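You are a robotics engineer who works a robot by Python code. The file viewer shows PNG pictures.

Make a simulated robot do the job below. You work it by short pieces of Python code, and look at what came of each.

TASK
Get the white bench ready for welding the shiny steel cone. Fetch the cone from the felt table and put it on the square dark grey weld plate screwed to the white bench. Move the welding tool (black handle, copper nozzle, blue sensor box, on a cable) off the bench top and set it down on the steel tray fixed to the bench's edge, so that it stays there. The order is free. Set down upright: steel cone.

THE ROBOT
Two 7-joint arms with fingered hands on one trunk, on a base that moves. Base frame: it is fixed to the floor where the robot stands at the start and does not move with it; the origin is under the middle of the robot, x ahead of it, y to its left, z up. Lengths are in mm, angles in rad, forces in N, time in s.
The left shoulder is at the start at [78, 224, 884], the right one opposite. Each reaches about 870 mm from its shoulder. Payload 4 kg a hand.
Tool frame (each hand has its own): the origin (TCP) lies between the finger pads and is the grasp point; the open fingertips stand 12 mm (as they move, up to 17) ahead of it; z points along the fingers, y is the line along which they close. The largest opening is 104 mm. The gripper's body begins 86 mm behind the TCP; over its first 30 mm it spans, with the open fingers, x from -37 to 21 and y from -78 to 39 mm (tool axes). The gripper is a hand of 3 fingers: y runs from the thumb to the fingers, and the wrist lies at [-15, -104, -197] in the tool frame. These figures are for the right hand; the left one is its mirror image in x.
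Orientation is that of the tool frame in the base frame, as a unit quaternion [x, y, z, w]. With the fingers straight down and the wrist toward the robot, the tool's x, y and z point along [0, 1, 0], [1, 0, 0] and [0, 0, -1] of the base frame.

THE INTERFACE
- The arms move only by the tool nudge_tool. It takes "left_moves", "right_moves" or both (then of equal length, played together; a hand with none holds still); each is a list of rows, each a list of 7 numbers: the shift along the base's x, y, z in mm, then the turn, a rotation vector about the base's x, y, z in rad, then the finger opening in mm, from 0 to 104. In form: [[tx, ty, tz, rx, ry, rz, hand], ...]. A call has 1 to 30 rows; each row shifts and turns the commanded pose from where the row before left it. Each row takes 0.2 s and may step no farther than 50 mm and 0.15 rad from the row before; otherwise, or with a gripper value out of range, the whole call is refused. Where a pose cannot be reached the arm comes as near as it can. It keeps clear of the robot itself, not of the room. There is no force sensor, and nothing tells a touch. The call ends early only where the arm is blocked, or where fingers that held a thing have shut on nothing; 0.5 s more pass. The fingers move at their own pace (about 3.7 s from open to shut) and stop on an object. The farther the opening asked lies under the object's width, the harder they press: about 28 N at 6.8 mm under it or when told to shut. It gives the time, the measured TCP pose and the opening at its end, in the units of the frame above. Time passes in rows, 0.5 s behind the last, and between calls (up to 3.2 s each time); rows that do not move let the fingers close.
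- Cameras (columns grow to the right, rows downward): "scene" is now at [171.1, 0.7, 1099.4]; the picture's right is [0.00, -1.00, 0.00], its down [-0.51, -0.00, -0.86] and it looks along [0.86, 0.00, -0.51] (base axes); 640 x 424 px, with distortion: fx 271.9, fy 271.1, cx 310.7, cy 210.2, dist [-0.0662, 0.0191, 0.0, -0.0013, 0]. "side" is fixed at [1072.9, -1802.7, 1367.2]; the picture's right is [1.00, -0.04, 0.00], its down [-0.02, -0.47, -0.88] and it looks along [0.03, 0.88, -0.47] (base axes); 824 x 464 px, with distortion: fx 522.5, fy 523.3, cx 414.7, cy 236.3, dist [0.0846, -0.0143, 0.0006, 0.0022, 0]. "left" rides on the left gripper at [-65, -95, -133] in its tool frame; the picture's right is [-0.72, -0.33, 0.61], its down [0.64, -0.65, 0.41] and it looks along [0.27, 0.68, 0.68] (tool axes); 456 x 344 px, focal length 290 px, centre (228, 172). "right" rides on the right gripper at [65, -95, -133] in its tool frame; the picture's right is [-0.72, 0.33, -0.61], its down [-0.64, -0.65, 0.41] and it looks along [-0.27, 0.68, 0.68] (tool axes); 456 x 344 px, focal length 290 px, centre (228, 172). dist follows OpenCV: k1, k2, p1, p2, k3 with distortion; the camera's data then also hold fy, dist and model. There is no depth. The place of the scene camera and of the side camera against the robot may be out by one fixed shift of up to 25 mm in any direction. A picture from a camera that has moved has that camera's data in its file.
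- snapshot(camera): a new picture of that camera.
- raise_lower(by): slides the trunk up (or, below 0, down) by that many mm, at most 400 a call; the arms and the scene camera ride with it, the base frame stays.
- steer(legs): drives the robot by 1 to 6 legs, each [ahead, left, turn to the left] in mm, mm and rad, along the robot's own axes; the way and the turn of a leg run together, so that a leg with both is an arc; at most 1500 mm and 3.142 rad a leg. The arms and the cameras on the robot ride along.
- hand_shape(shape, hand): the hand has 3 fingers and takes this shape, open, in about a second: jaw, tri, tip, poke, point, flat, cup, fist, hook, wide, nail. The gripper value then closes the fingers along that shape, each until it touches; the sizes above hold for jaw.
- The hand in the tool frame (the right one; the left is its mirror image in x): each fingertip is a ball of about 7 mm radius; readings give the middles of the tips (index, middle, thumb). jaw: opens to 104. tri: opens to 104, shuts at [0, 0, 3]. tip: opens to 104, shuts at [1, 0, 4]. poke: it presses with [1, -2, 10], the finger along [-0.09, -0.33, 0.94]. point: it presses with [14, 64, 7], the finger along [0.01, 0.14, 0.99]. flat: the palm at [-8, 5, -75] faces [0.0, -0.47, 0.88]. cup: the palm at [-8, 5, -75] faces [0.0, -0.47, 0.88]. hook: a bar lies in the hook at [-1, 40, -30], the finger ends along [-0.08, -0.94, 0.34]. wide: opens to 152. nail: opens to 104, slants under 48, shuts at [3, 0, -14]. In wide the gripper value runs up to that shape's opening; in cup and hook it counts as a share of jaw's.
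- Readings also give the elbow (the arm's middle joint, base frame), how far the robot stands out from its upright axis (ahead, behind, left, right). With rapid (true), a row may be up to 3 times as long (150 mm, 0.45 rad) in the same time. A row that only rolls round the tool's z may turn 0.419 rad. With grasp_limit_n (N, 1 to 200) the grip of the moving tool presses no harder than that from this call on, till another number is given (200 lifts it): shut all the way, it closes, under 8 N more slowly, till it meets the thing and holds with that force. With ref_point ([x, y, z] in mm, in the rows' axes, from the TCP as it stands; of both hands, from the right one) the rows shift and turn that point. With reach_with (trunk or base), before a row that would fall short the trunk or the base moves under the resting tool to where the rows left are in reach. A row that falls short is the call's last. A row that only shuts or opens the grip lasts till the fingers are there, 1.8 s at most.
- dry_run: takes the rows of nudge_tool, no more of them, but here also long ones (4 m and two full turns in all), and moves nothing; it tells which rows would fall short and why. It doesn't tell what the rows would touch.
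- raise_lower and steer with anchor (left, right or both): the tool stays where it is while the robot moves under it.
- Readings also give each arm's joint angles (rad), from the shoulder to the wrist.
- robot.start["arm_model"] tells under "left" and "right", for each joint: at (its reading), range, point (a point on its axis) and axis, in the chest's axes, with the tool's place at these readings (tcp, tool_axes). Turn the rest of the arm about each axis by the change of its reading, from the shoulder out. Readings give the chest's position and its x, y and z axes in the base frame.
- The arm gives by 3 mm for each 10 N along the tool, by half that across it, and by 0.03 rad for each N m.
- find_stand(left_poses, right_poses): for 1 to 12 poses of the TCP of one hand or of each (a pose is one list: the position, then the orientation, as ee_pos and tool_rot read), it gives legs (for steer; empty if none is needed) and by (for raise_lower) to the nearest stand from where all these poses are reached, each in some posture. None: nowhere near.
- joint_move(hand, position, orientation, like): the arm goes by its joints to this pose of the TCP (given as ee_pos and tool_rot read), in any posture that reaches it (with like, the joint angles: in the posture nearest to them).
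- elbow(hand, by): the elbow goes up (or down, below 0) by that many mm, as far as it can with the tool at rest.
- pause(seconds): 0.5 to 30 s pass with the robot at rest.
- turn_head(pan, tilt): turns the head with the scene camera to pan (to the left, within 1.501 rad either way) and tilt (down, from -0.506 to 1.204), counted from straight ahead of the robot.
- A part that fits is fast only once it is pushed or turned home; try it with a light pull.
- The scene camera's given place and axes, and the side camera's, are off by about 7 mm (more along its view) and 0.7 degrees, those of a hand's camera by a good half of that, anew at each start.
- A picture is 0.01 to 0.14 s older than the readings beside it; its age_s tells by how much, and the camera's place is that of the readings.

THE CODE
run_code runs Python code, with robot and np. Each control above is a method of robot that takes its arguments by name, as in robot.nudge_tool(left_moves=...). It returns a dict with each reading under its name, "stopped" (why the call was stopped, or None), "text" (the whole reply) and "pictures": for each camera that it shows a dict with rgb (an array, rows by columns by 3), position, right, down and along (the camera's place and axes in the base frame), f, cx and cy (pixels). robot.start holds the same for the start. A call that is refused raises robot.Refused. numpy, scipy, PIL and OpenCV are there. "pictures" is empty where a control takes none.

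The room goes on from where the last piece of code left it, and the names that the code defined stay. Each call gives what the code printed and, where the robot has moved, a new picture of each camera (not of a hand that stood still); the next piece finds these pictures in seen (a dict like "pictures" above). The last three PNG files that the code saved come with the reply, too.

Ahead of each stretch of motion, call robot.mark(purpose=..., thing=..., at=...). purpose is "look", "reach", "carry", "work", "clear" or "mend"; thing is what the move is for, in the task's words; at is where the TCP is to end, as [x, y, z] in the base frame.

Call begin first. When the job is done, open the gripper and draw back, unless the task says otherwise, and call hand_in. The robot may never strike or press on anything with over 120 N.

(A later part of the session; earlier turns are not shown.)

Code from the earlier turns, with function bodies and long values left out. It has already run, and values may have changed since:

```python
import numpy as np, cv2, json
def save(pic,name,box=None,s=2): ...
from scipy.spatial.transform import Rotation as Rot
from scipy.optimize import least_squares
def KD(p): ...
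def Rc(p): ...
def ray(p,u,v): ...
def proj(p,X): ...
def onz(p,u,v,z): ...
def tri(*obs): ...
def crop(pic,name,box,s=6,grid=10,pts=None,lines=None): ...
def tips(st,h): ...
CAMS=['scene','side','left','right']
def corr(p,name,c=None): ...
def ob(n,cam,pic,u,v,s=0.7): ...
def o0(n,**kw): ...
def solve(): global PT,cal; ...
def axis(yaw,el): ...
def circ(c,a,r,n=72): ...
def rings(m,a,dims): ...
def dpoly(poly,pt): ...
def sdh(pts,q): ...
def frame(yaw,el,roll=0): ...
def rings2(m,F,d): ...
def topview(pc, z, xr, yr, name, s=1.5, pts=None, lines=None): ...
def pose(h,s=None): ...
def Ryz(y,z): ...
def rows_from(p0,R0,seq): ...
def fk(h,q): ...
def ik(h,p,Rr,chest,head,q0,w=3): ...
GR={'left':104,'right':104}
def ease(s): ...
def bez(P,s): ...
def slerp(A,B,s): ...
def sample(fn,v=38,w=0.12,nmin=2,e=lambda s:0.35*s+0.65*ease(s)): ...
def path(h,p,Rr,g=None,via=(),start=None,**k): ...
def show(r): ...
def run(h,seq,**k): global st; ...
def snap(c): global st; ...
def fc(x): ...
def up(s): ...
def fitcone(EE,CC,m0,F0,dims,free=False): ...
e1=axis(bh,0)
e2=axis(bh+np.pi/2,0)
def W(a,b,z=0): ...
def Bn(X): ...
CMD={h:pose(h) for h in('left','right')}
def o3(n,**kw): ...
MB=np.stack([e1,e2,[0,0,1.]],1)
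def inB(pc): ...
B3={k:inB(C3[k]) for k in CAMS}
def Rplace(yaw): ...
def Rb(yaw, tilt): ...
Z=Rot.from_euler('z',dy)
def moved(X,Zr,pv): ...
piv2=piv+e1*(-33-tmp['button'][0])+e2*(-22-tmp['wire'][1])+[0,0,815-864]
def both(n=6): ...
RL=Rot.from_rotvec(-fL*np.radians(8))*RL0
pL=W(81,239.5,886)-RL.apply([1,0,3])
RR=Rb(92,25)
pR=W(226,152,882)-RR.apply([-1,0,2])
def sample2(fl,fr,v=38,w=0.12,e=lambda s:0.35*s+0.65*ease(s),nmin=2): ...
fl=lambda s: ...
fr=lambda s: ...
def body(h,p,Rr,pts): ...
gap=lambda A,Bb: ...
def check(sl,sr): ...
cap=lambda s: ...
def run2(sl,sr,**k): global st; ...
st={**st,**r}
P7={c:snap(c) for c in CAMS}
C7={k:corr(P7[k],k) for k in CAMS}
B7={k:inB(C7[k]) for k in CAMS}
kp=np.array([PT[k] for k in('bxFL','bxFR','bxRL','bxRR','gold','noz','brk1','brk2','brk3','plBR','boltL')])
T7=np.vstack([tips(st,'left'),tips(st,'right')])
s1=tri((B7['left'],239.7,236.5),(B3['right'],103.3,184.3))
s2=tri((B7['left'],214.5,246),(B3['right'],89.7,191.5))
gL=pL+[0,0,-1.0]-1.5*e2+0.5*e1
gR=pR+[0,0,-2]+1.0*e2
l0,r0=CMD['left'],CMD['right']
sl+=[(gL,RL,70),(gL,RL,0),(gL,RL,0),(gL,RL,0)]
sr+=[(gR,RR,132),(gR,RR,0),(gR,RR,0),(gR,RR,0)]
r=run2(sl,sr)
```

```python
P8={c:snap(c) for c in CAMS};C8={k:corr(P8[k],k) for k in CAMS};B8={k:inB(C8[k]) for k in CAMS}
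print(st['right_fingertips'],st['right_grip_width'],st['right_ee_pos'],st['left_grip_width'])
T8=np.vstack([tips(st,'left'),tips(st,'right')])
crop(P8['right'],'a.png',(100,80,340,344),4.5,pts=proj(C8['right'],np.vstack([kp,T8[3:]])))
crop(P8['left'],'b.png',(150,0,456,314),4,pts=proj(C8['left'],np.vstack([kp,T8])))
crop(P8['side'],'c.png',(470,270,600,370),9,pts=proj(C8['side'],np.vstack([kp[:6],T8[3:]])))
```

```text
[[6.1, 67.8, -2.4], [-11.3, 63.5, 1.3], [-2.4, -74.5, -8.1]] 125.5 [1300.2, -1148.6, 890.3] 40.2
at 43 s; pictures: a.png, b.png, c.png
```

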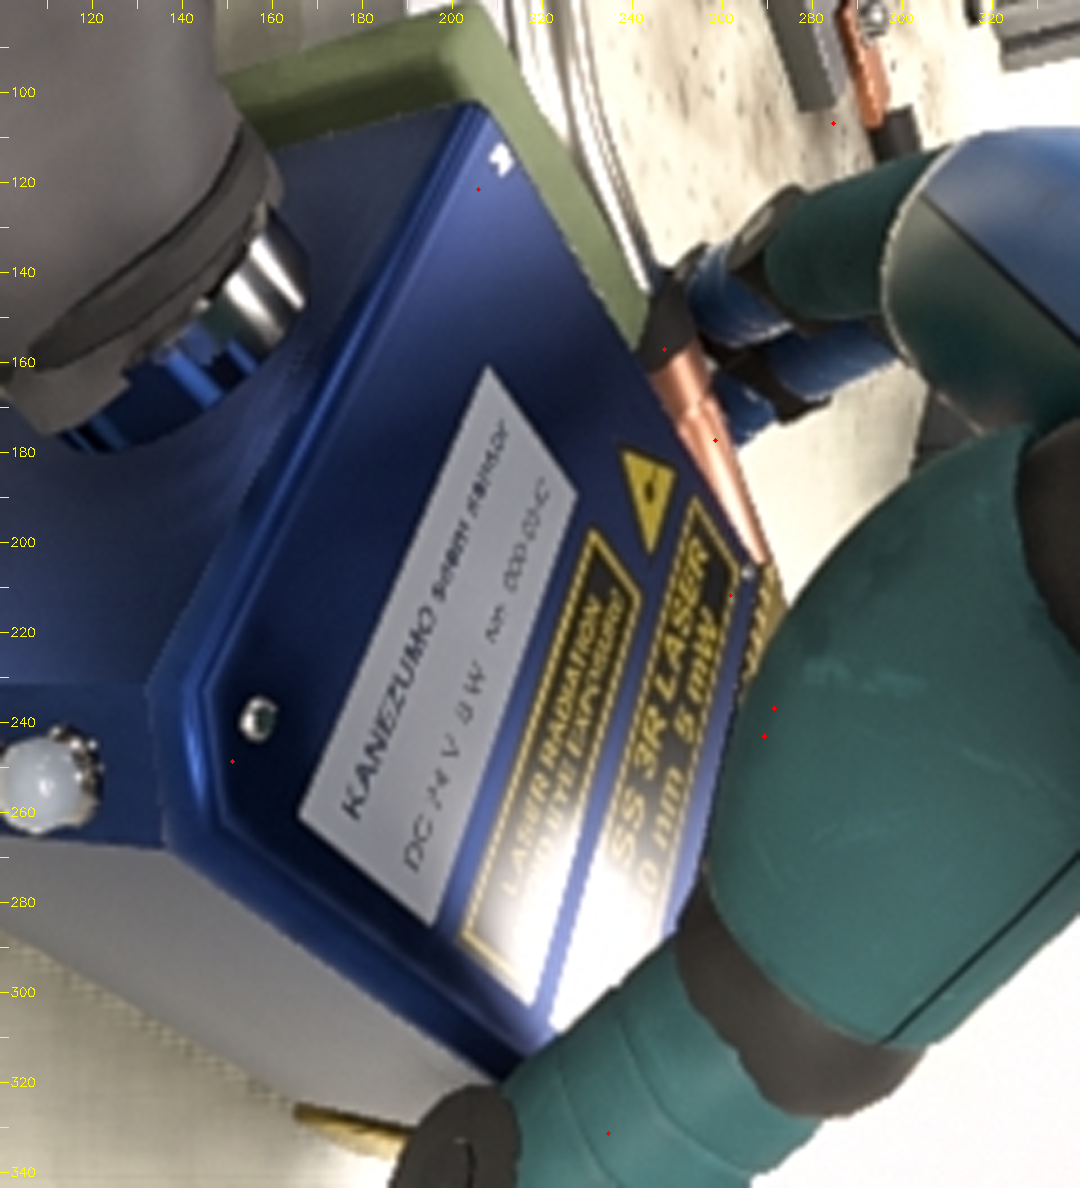

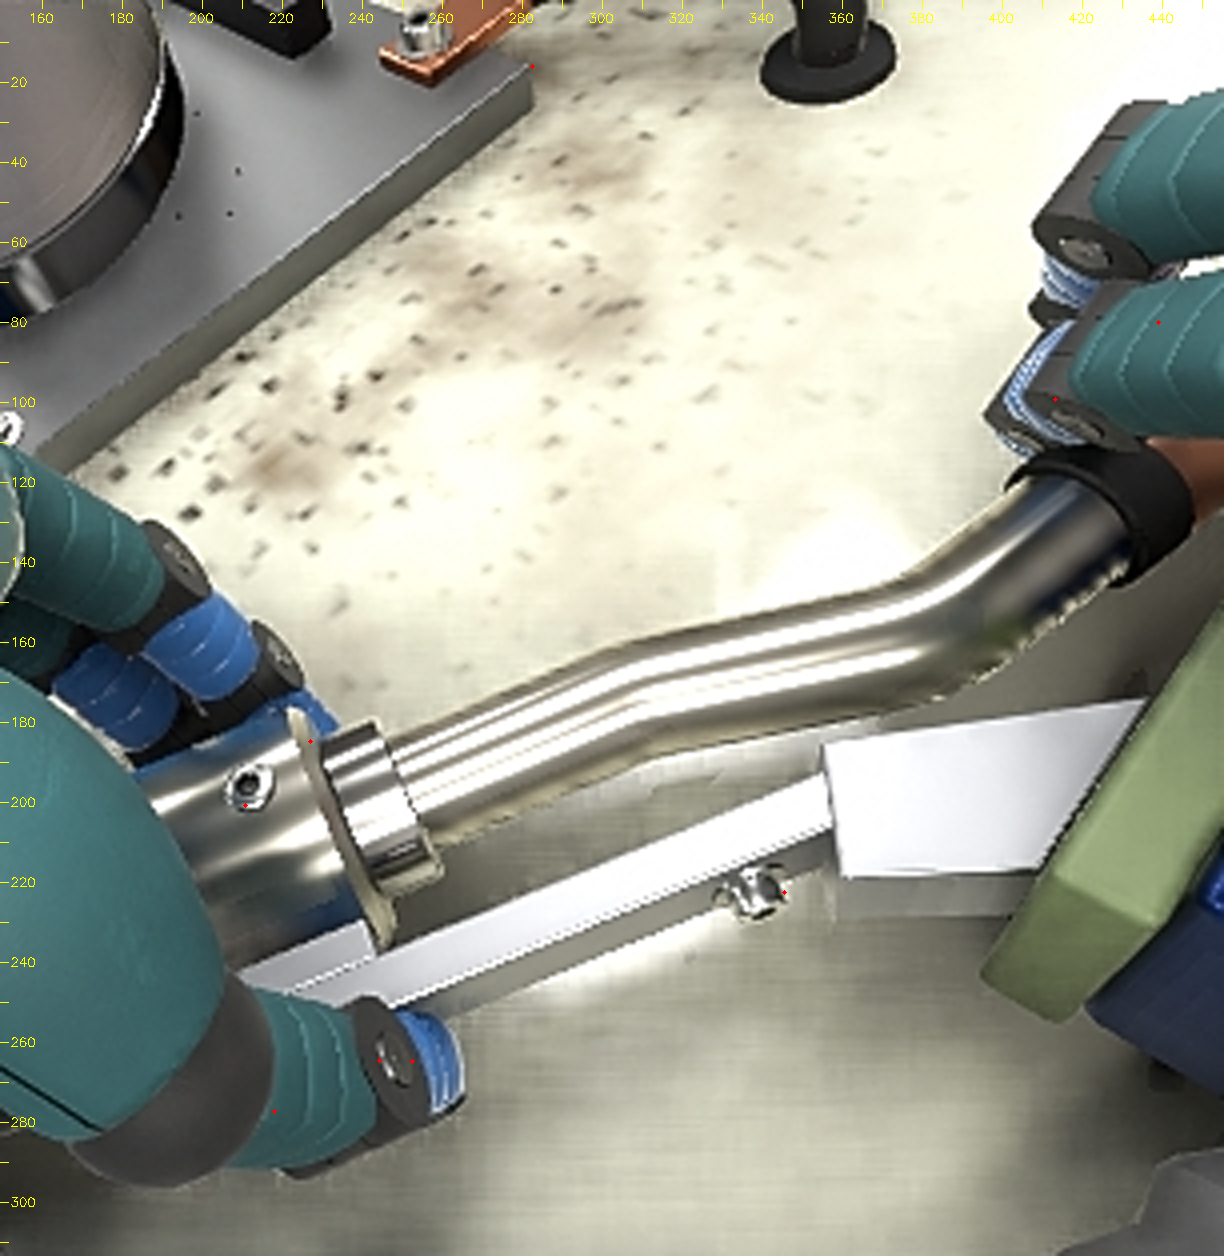

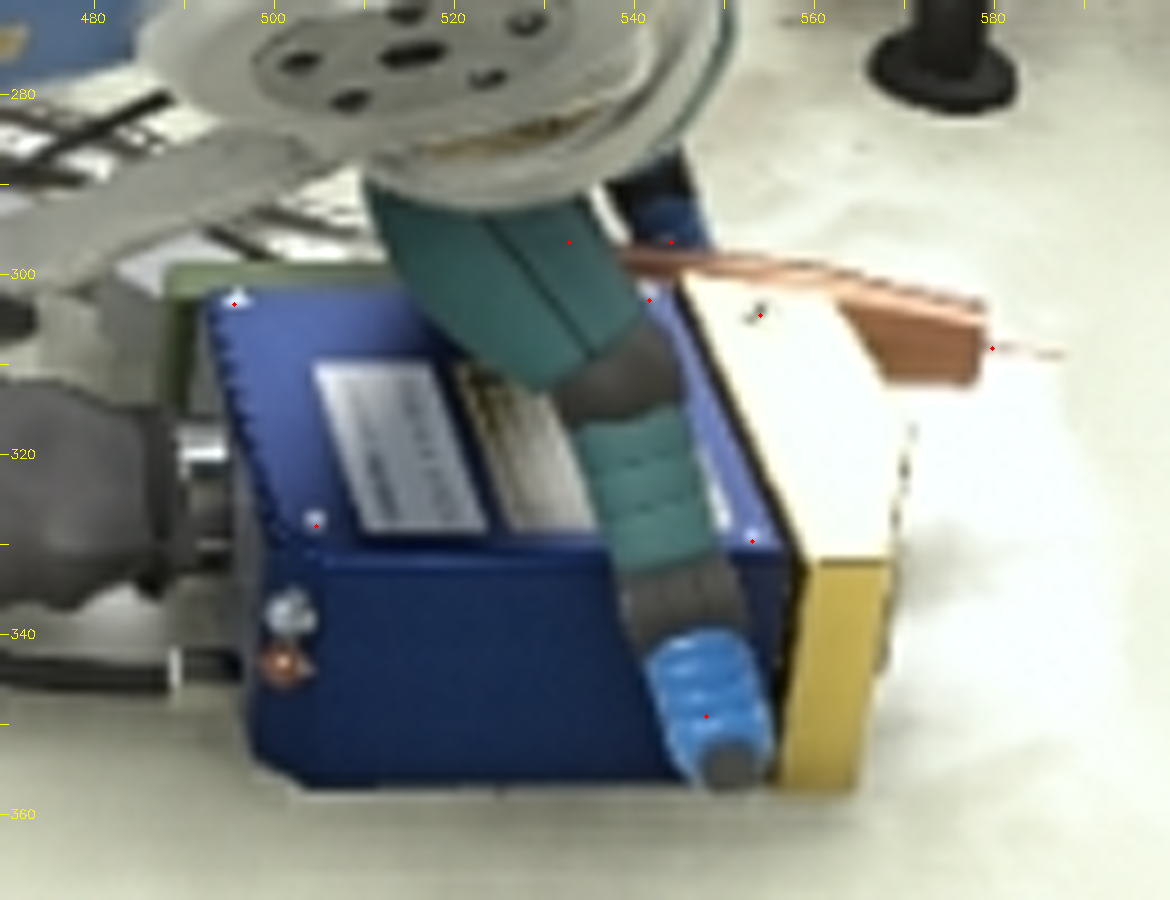

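```python
G8={h:pose(h) for h in('left','right')}
robot.mark(purpose='carry',thing='welding tool',at=list(map(float,moved(G8['right'][0],Z,piv2))))
sl=[(gL+[0,0,z],RL,0) for z in(0,2,6,11,15)];sr=[(gR+[0,0,z],RR,0) for z in(4,8,13,18,22)]
r=run2(sl,sr)
P9={c:snap(c) for c in CAMS};C9={k:corr(P9[k],k) for k in CAMS}
T9=np.vstack([tips(st,'left'),tips(st,'right')])
crop(P9['right'],'a.png',(100,80,340,344),4.5)
crop(P9['side'],'c.png',(470,270,600,370),9,pts=proj(C9['side'],np.vstack([kp[:6],T9[3:]])))
```

```text
left err [ 1.084  0.347 -7.63 ] [ 0.69   0.181 -0.238] tips [[97.5, 264.7, 890.1], [81.6, 267.6, 884.7], [74.6, 210.2, 895.9]]
right err [-0.181 -2.031  2.21 ] [0.81  0.052 0.054] tips [[217.6, 210.8, 902.4], [233.1, 206.2, 907.3], [225.4, 84.5, 908.3]]
t: 44.9
left_ee_pos: [1176.5, -1037.9, 895.5]
left_tool_rot: [0.207, 0.962, -0.1, 0.151]
left_grip_width: 37.8
left_shape: jaw
left_fingertips: [[-6.1, 29.5, 3.8], [10.9, 28.5, 3.7], [0.9, -29.5, 3.4]]
left_joint angles: [1.3, 0.133, -1.361, 1.225, 0.787, -1.742, 2.754]
left_elbow: [1013.3, -760.1, 1148.0]
right_ee_pos: [1301.7, -1147.7, 905.6]
right_tool_rot: [0.064, 0.974, -0.007, 0.215]
right_grip_width: 110.4
right_shape: wide
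right_fingertips: [[5.6, 60.0, 1.9], [-10.4, 55.0, 3.8], [-0.6, -66.4, -3.7]]
right_joint angles: [0.93, 0.585, -0.581, 0.916, 1.525, -1.1, -1.618]
right_elbow: [893.1, -1256.7, 1101.1]
left joints allow a turn about the tool's z of: [6.283, -0.873]
right joints allow a turn about the tool's z of: [1.396, -0.524]
trunk travel left (down, up): [-646.0, 294.0]
robot x, y, heading: [601.9, -858.9, -0.159]
stands out: [759.0, 335.0, 305.0, 420.0]
chest position: [606.2, -863.8, 1229.7]
chest axes: [[0.9876, -0.1569, -0.0053], [0.157, 0.9876, 0.0016], [0.005, -0.0024, 1.0]]
head pan, tilt: [0.002, 0.536]
stopped in row 5 (right hand): the held thing left the tool; the commanded pose is now the measured one
stopped stopped in row 5 (right hand): the held thing left the tool; the commanded pose is now the measured one t 44.9
  left_ee_pos [1176.5, -1037.9, 895.5]
  left_tool_rot [0.207, 0.962, -0.1, 0.151]
  left_grip_width 37.8
  left_fingertips [[-6.1, 29.5, 3.8], [10.9, 28.5, 3.7], [0.9, -29.5, 3.4]]
  left_joint angles [1.3, 0.133, -1.361, 1.225, 0.787, -1.742, 2.754]
  left_elbow [1013.3, -760.1, 1148.0]
  right_ee_pos [1301.7, -1147.7, 905.6]
  right_tool_rot [0.064, 0.974, -0.007, 0.215]
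  right_grip_width 110.4
  right_fingertips [[5.6, 60.0, 1.9], [-10.4, 55.0, 3.8], [-0.6, -66.4, -3.7]]
  right_joint angles [0.93, 0.585, -0.581, 0.916, 1.525, -1.1, -1.618]
  right_elbow [893.1, -1256.7, 1101.1]
  left joints allow a turn about the tool's z of [6.283, -0.873]
  right joints allow a turn about the tool's z of [1.396, -0.524]
  robot x, y, heading [601.9, -858.9, -0.159]
  chest position [606.2, -863.8, 1229.7]
  head pan, tilt [0.002, 0.536]
at 45 s; pictures: scene, right, left, side, a.png, c.png
```

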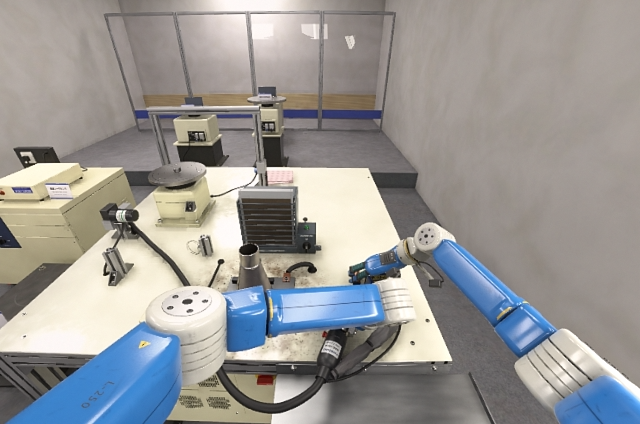

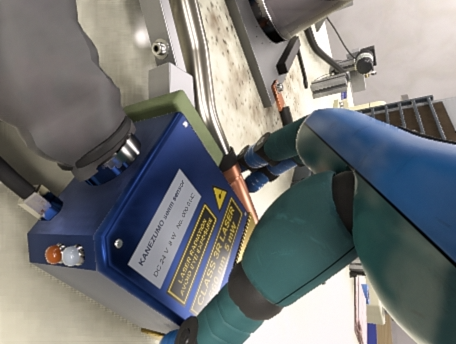

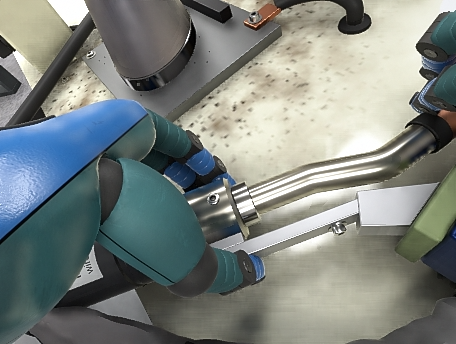

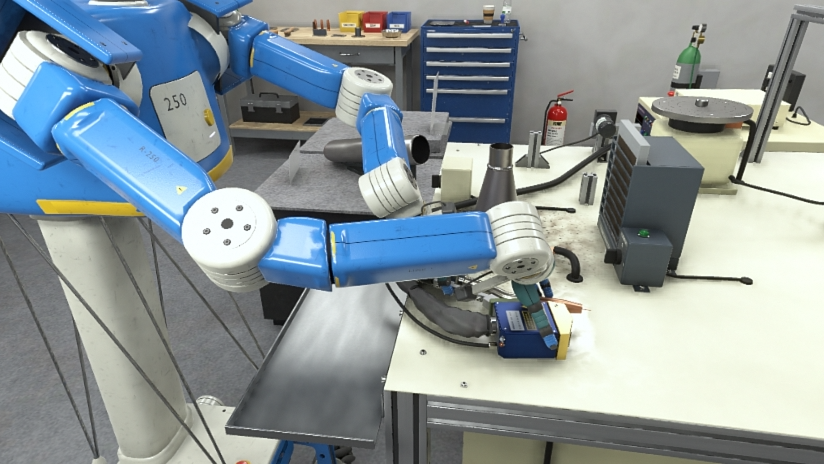

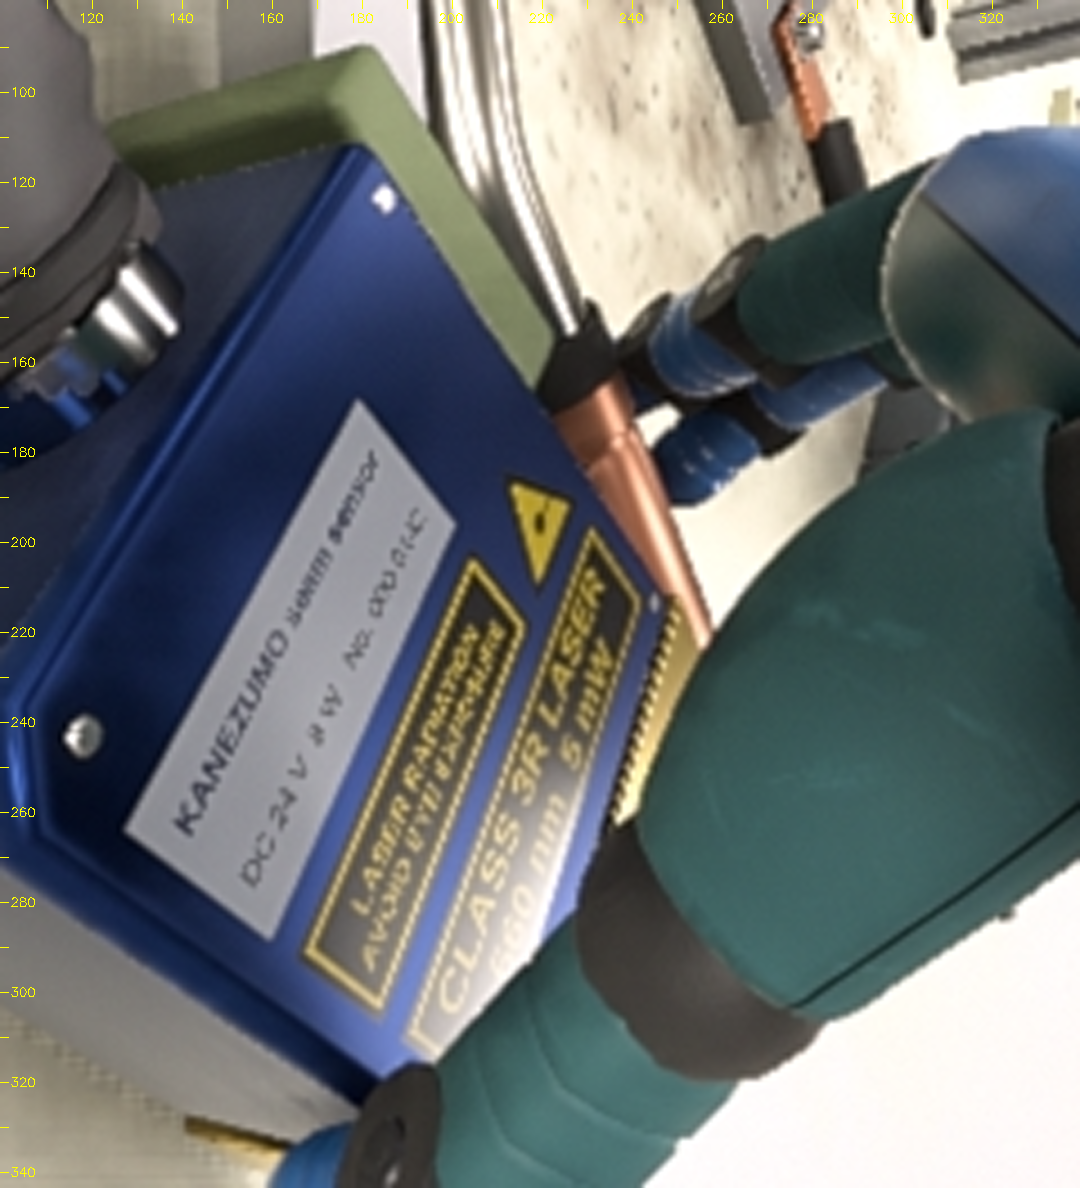

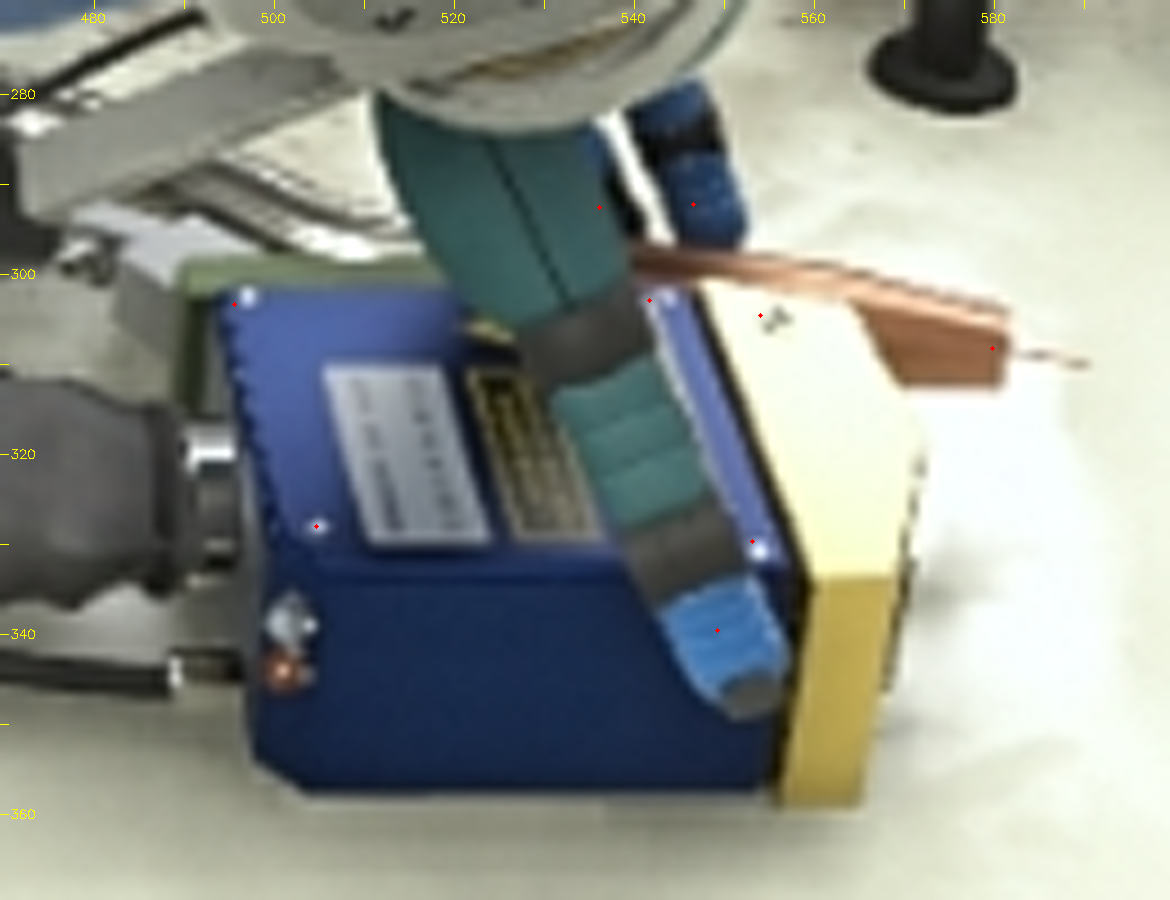

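```python
CMD={h:pose(h) for h in('left','right')}
def fitrig(obs,X0=None,prior=(15,0.1)):
    c=np.mean([o[1] for o in obs],0)
    tf=lambda x,X:Rot.from_rotvec(x[3:]).apply(np.array(X)-c)+c+x[:3]
    f=lambda x:np.concatenate([x[:3]/prior[0],x[3:]/prior[1]]+[proj(pc,tf(x,X))[0]-uv for pc,X,uv in obs])
    r=least_squares(f,np.zeros(6),x_scale=[1,1,1,.01,.01,.01]);print('rig',r.x[:3],np.degrees(r.x[3:]),'res',r.fun[6:].std())
    return lambda X:tf(r.x,X),lambda X:Rot.from_rotvec(-r.x[3:]).apply(np.array(X)-c-r.x[:3])+c
M={k:Bn(PT[k]) for k in('bxFL','bxFR','bxRL','bxRR','gold','noz','brk3')}
uv7=dict(bxRL=(116.4,136.7),bxRR=(47,239.3),bxFL=(184.6,211),bxFR=(142.4,310.8),gold=(194.6,232.8),noz=(209.3,240.8))
f7,i7=fitrig([(B7['right'],M[k],uv) for k,uv in uv7.items()],prior=(5,0.01))
ztop=np.mean([f7(M[k])[2] for k in('bxFL','bxFR','bxRL','bxRR')])
for k,uv in uv7.items():
    if k!='noz': M[k]=i7(onz(B7['right'],*uv,ztop))
for k,uv in dict(l1=(110.3,175.7),l2=(134,197.7),l3=(90,276),l4=(56.4,256),gL=(192,210),gR=(145,325),gR2=(158.5,333),eRL=(110.5,126.5),eRR=(31,260)).items(): M[k]=i7(onz(B7['right'],*uv,ztop-0.7))
for k,v in M.items(): print(k,v)
B9={k:inB(C9[k]) for k in CAMS}
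uv9=dict(bxRL=(185,123.7),bxRR=(118,243),bxFL=(244.8,213.3),l1=(179,168),l2=(201,196),l3=(159.7,288.5),l4=(127,264))
f9,i9=fitrig([(B9['right'],M[k],uv) for k,uv in uv9.items()])
sv=dict(bxRL=(497,302.3),bxRR=(504.9,328),bxFR=(554,330.6),gold=(555.8,305),noz=(581.3,308.7),brk3=(478.5,298))
f9s,_=fitrig([(B9['side'],Bn(PT[k]),uv) for k,uv in sv.items()],prior=(3,0.03))
for k in('gL','gR','eRL','eRR','noz'): print(k,f9(M[k]),f9s(M[k]))
print('ring',tri((B7['left'],407,180),(B3['right'],166.5,155),(B3['side'],526,298)))
print('green front top',tri((B7['left'],429.5,206),(B3['right'],178.5,168)))
ln=[f9(np.array([[190,200.3,889],[285,193.8,889]])),f9(np.array([M['eRL'],M['gL'],M['gR'],M['eRR']]))]
crop(P9['right'],'a.png',(100,80,340,344),4.5,pts=proj(C9['right'],T9[3:]),lines=[proj(B9['right'],x) for x in ln])
```

```text
rig [-2.227  0.594  1.34 ] [-0.022  0.104 -0.197] res 0.3377282206179689
bxFL [220.885 166.813 913.491]
bxFR [231.888 101.203 913.485]
bxRL [151.503 155.118 913.361]
bxRR [163.831  94.803 913.359]
gold [239.627 163.411 913.523]
noz [284.968 193.8   890.006]
brk3 [121.757 192.467 891.924]
l1 [164.705 137.768 912.678]
l2 [183.871 141.213 912.714]
l3 [191.82   96.104 912.71 ]
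l4 [172.342  92.785 912.674]
gL [227.056 173.87  912.805]
gR [239.593  97.147 912.797]
gR2 [252.578  99.028 912.821]
eRL [145.583 156.349 912.65 ]
eRR [165.356  85.614 912.658]
rig [-1.64  -0.585  5.144] [ 1.75   0.274 -1.702] res 0.25897324174157715
rig [2.009 0.161 0.259] [ 0.964  0.624 -1.164] res 0.25867942736252136
gL [226.806 171.808 919.142] [229.616 173.34  913.15 ]
gR [237.054  94.783 916.731] [240.585  96.39  911.72 ]
eRL [144.848 156.72  918.88 ] [147.806 157.475 913.604]
eRR [162.507  85.464 916.629] [166.13   86.365 912.211]
noz [285.187 190.702 896.658] [287.675 192.478 890.048]
ring (array([200.456, 201.221, 895.302]), [2.8, 1.4, 1.6])
green front top (array([178.337, 176.266, 917.114]), [0.5, 0.5])
at 45 s; pictures: a.png
```

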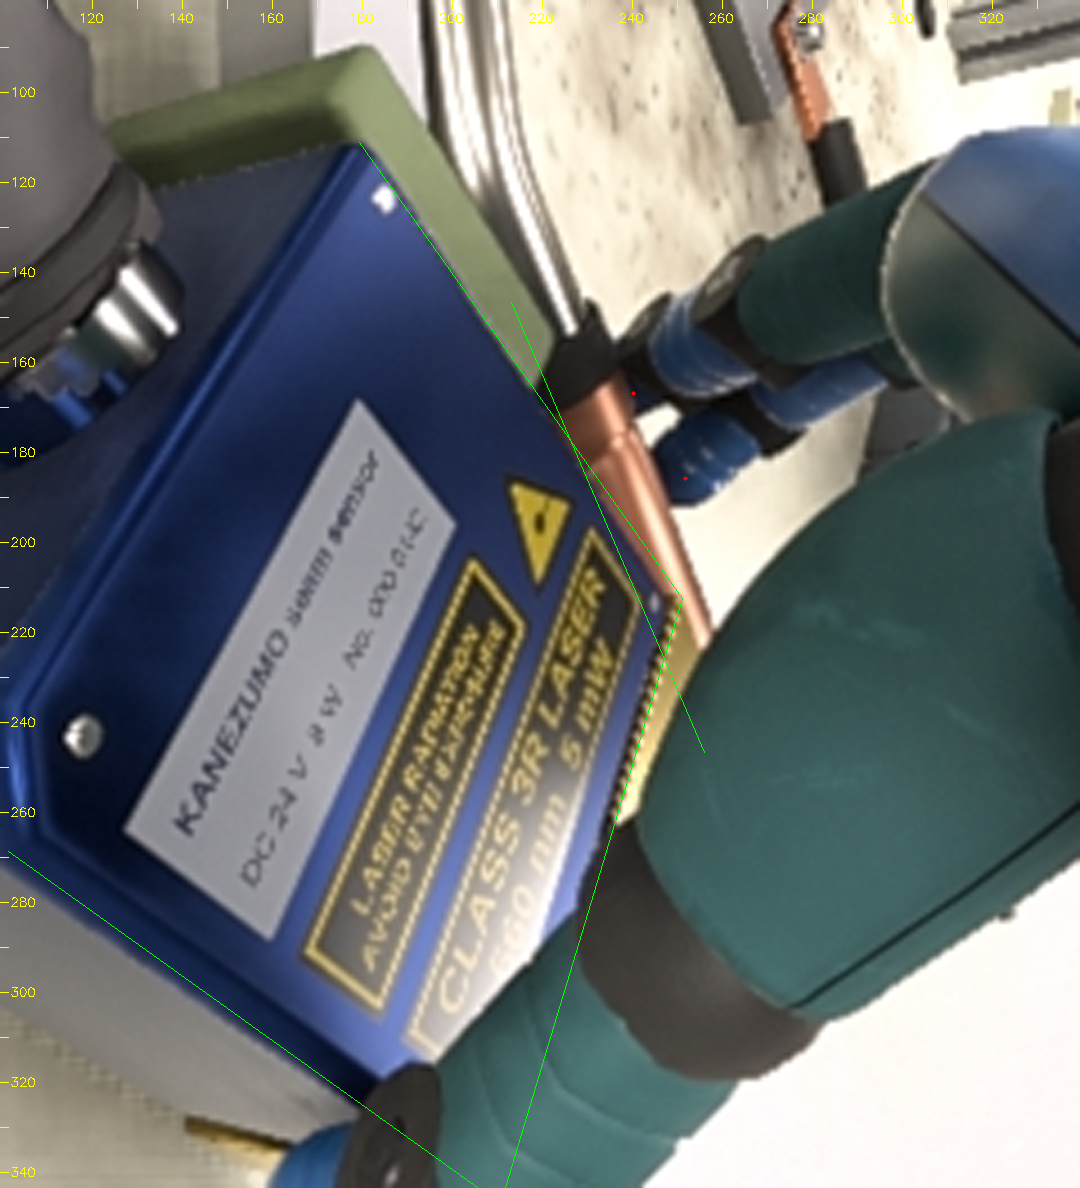

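```python
RR2=Rb(98.2,25)
gR2=W(211.9,127.1,903.5)-RR2.apply([-2.5,0,4])
p0,R0=CMD['right'];top=gR2+[0,0,19];print(Bn(p0),Bn(gR2))
robot.mark(purpose='mend',thing='welding tool',at=list(map(float,gR2)))
seq=[(p0,R0,118)]
for s,g in((.2,118),(.45,112),(.7,89),(.9,89),(1,89)):
    seq.append((bez([p0,p0+[0,0,28],top],s),slerp(R0,RR2,s),g))
seq+=[(top,RR2,89)]
r=run('right',seq)
PA={c:snap(c) for c in CAMS};CA={k:corr(PA[k],k) for k in CAMS};BA={k:inB(CA[k]) for k in CAMS}
TA=np.vstack([tips(st,'left'),tips(st,'right')]);print(Bn(TA),st['right_grip_width'])
crop(PA['right'],'a.png',(80,80,320,344),4.5,pts=np.vstack([proj(CA['right'],TA[3:]),proj(BA['right'],[f9(M[k]) for k in uv9])]),lines=[proj(BA['right'],x) for x in ln])
```

```text
[224.068 150.908 905.6  ] [207.984 126.536 906.069]
right rows 7 err [-2.452  0.119  0.131] [-0.463 -0.177 -0.431]
stopped None t 48.3
  left_ee_pos [1176.4, -1038.0, 895.7]
  left_tool_rot [0.209, 0.961, -0.101, 0.152]
  left_grip_width 37.7
  left_fingertips [[-6.1, 29.5, 3.8], [10.9, 28.5, 3.7], [-0.2, -30.1, 3.0]]
  left_joint angles [1.3, 0.134, -1.363, 1.227, 0.785, -1.74, 2.752]
  left_elbow [1011.3, -762.6, 1146.1]
  right_ee_pos [1279.4, -1169.0, 925.2]
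  right_tool_rot [0.013, 0.976, -0.007, 0.218]
  right_grip_width 89.8
  right_fingertips [[5.6, 44.9, 7.1], [-11.4, 47.9, 3.6], [-0.4, -42.8, 5.2]]
  right_joint angles [0.909, 0.658, -0.555, 0.991, 1.566, -1.206, -1.686]
  right_elbow [877.5, -1274.7, 1110.3]
  right joints allow a turn about the tool's z of [1.745, -0.873]
  robot x, y, heading [601.9, -858.9, -0.159]
  chest position [605.7, -864.0, 1229.7]
  head pan, tilt [0.002, 0.536]
[[ 97.501 264.55  890.341]
 [ 81.629 267.435 884.884]
 [ 75.139 209.372 896.895]
 [197.459 170.393 916.033]
 [210.809 175.326 926.411]
 [213.886  84.159 921.007]] 89.8
at 48 s; pictures: scene, right, side, a.png
```

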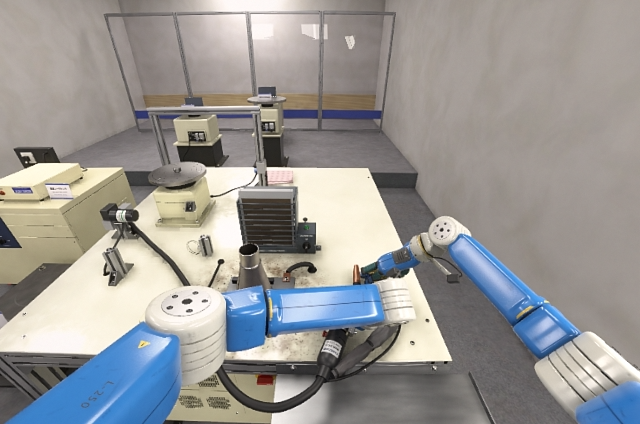

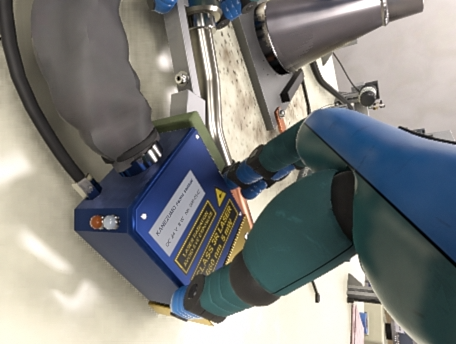

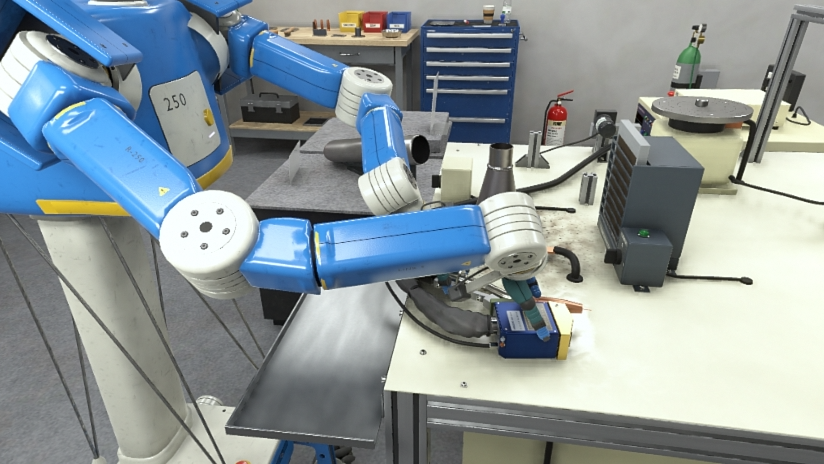

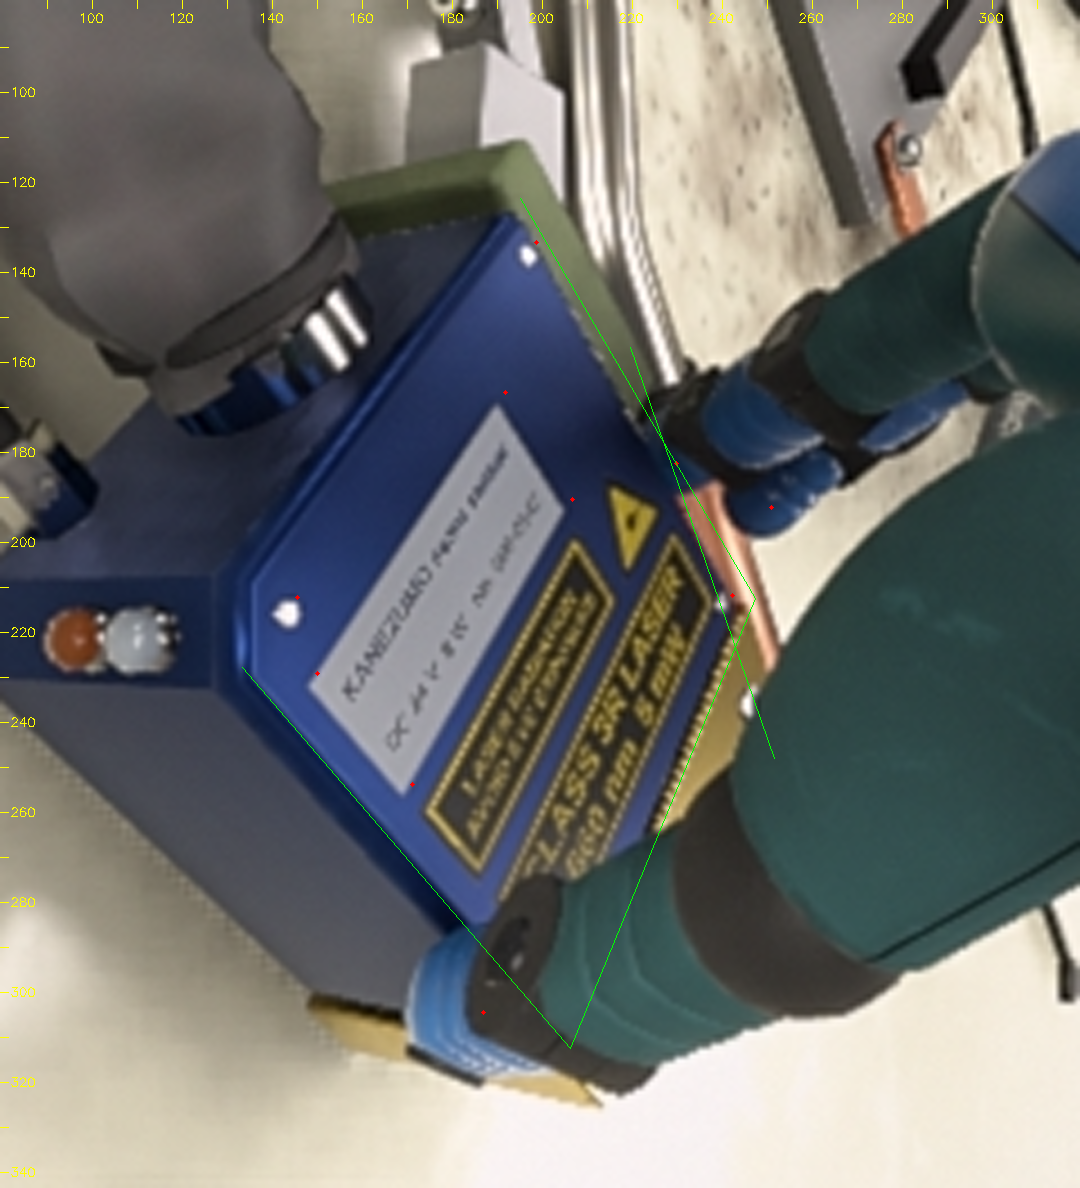

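```python
uvA=dict(bxRL=(197,136.3),bxRR=(143.2,215.8),bxFL=(239.6,213.3),l1=(190.3,169.5),l2=(205,193),l3=(169,256),l4=(148,232),gR2=(213.3,325.3))
fA,iA=fitrig([(BA['right'],M[k],uv) for k,uv in uvA.items()])
for k in('gL','gR','eRL','eRR','noz'): print(k,fA(M[k]))
print('ring',fA([200,200.5,889]),'green',fA([180,176,913]))
yb=fA(M['gL'])-fA(M['gR']);yb/=np.linalg.norm(yb);cb=(fA(M['gL'])+fA(M['gR']))/2
print('tips across the box',(Bn(TA[3:])-cb)@yb,'tcp',(Bn(pose('right')[0])-cb)@yb,'ring',(fA([200,200.5,889])-cb)@yb)
```

```text
rig [-0.353 -1.434  3.206] [ 1.828  0.567 -1.573] res 0.3050150810980993
gL [228.09  171.323 917.221]
gR [238.505  94.325 914.647]
eRL [146.167 156.045 917.352]
eRR [163.979  84.833 914.909]
noz [286.313 190.385 894.47 ]
ring [201.556 199.43  894.555] green [181.115 174.728 917.97 ]
tips across the box [ 42.014  45.454 -45.431] tcp -2.4841140050725476 ring 69.51251183097625
at 48 s; pictures: none, as the robot has not moved
```

```python
p0,R0=CMD['right'];gR2=p0+[0,0,-21.5]+1.0*e1
robot.mark(purpose='mend',thing='welding tool',at=list(map(float,gR2)))
seq=[(p0,R0,100)]+[(p0+(gR2-p0)*s,R0,100) for s in(.25,.6,.85,1,1)]+[(gR2,R0,0)]*3
r=run('right',seq)
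PB={c:snap(c) for c in CAMS};CB={k:corr(PB[k],k) for k in CAMS};BB={k:inB(CB[k]) for k in CAMS}
TB=np.vstack([tips(st,'left'),tips(st,'right')]);print(Bn(TB),(Bn(TB[3:])-cb)@yb)
crop(PB['right'],'a.png',(80,80,320,344),4.5,pts=np.vstack([proj(CB['right'],TB[3:]),proj(BB['right'],[fA(M[k]) for k in uv9])]))
crop(PB['side'],'c.png',(470,270,600,370),9,pts=proj(CB['side'],np.vstack([kp[:6],TB[3:]])))
```

```text
right rows 9 err [-1.439  1.282  4.031] [-0.138 -0.069 -0.83 ]
stopped None t 51.5
  left_ee_pos [1175.4, -1036.0, 894.0]
  left_tool_rot [0.206, 0.961, -0.102, 0.151]
  left_grip_width 37.5
  left_fingertips [[-6.1, 29.5, 3.8], [10.9, 28.5, 3.7], [0.4, -30.4, 3.1]]
  left_joint angles [1.299, 0.134, -1.363, 1.227, 0.785, -1.738, 2.756]
  left_elbow [1012.3, -760.3, 1146.0]
  right_ee_pos [1281.4, -1168.0, 907.6]
  right_tool_rot [0.017, 0.976, -0.005, 0.217]
  right_grip_width 70.8
  right_fingertips [[3.6, 43.8, 4.5], [-11.0, 44.2, 3.4], [-0.9, -40.8, 2.7]]
  right_joint angles [0.902, 0.628, -0.552, 0.939, 1.564, -1.183, -1.728]
  right_elbow [882.1, -1268.8, 1103.5]
  right joints allow a turn about the tool's z of [1.92, -0.698]
  robot x, y, heading [601.9, -858.8, -0.159]
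  chest position [605.0, -864.0, 1230.3]
  head pan, tilt [0.002, 0.536]
[[ 96.038 266.423 888.53 ]
 [ 80.137 269.208 883.104]
 [ 73.379 210.971 895.045]
 [200.395 170.817 901.894]
 [212.995 172.867 909.076]
 [214.533  87.349 905.633]] [ 41.572  42.153 -42.867]
at 52 s; pictures: scene, right, side, a.png, c.png
```

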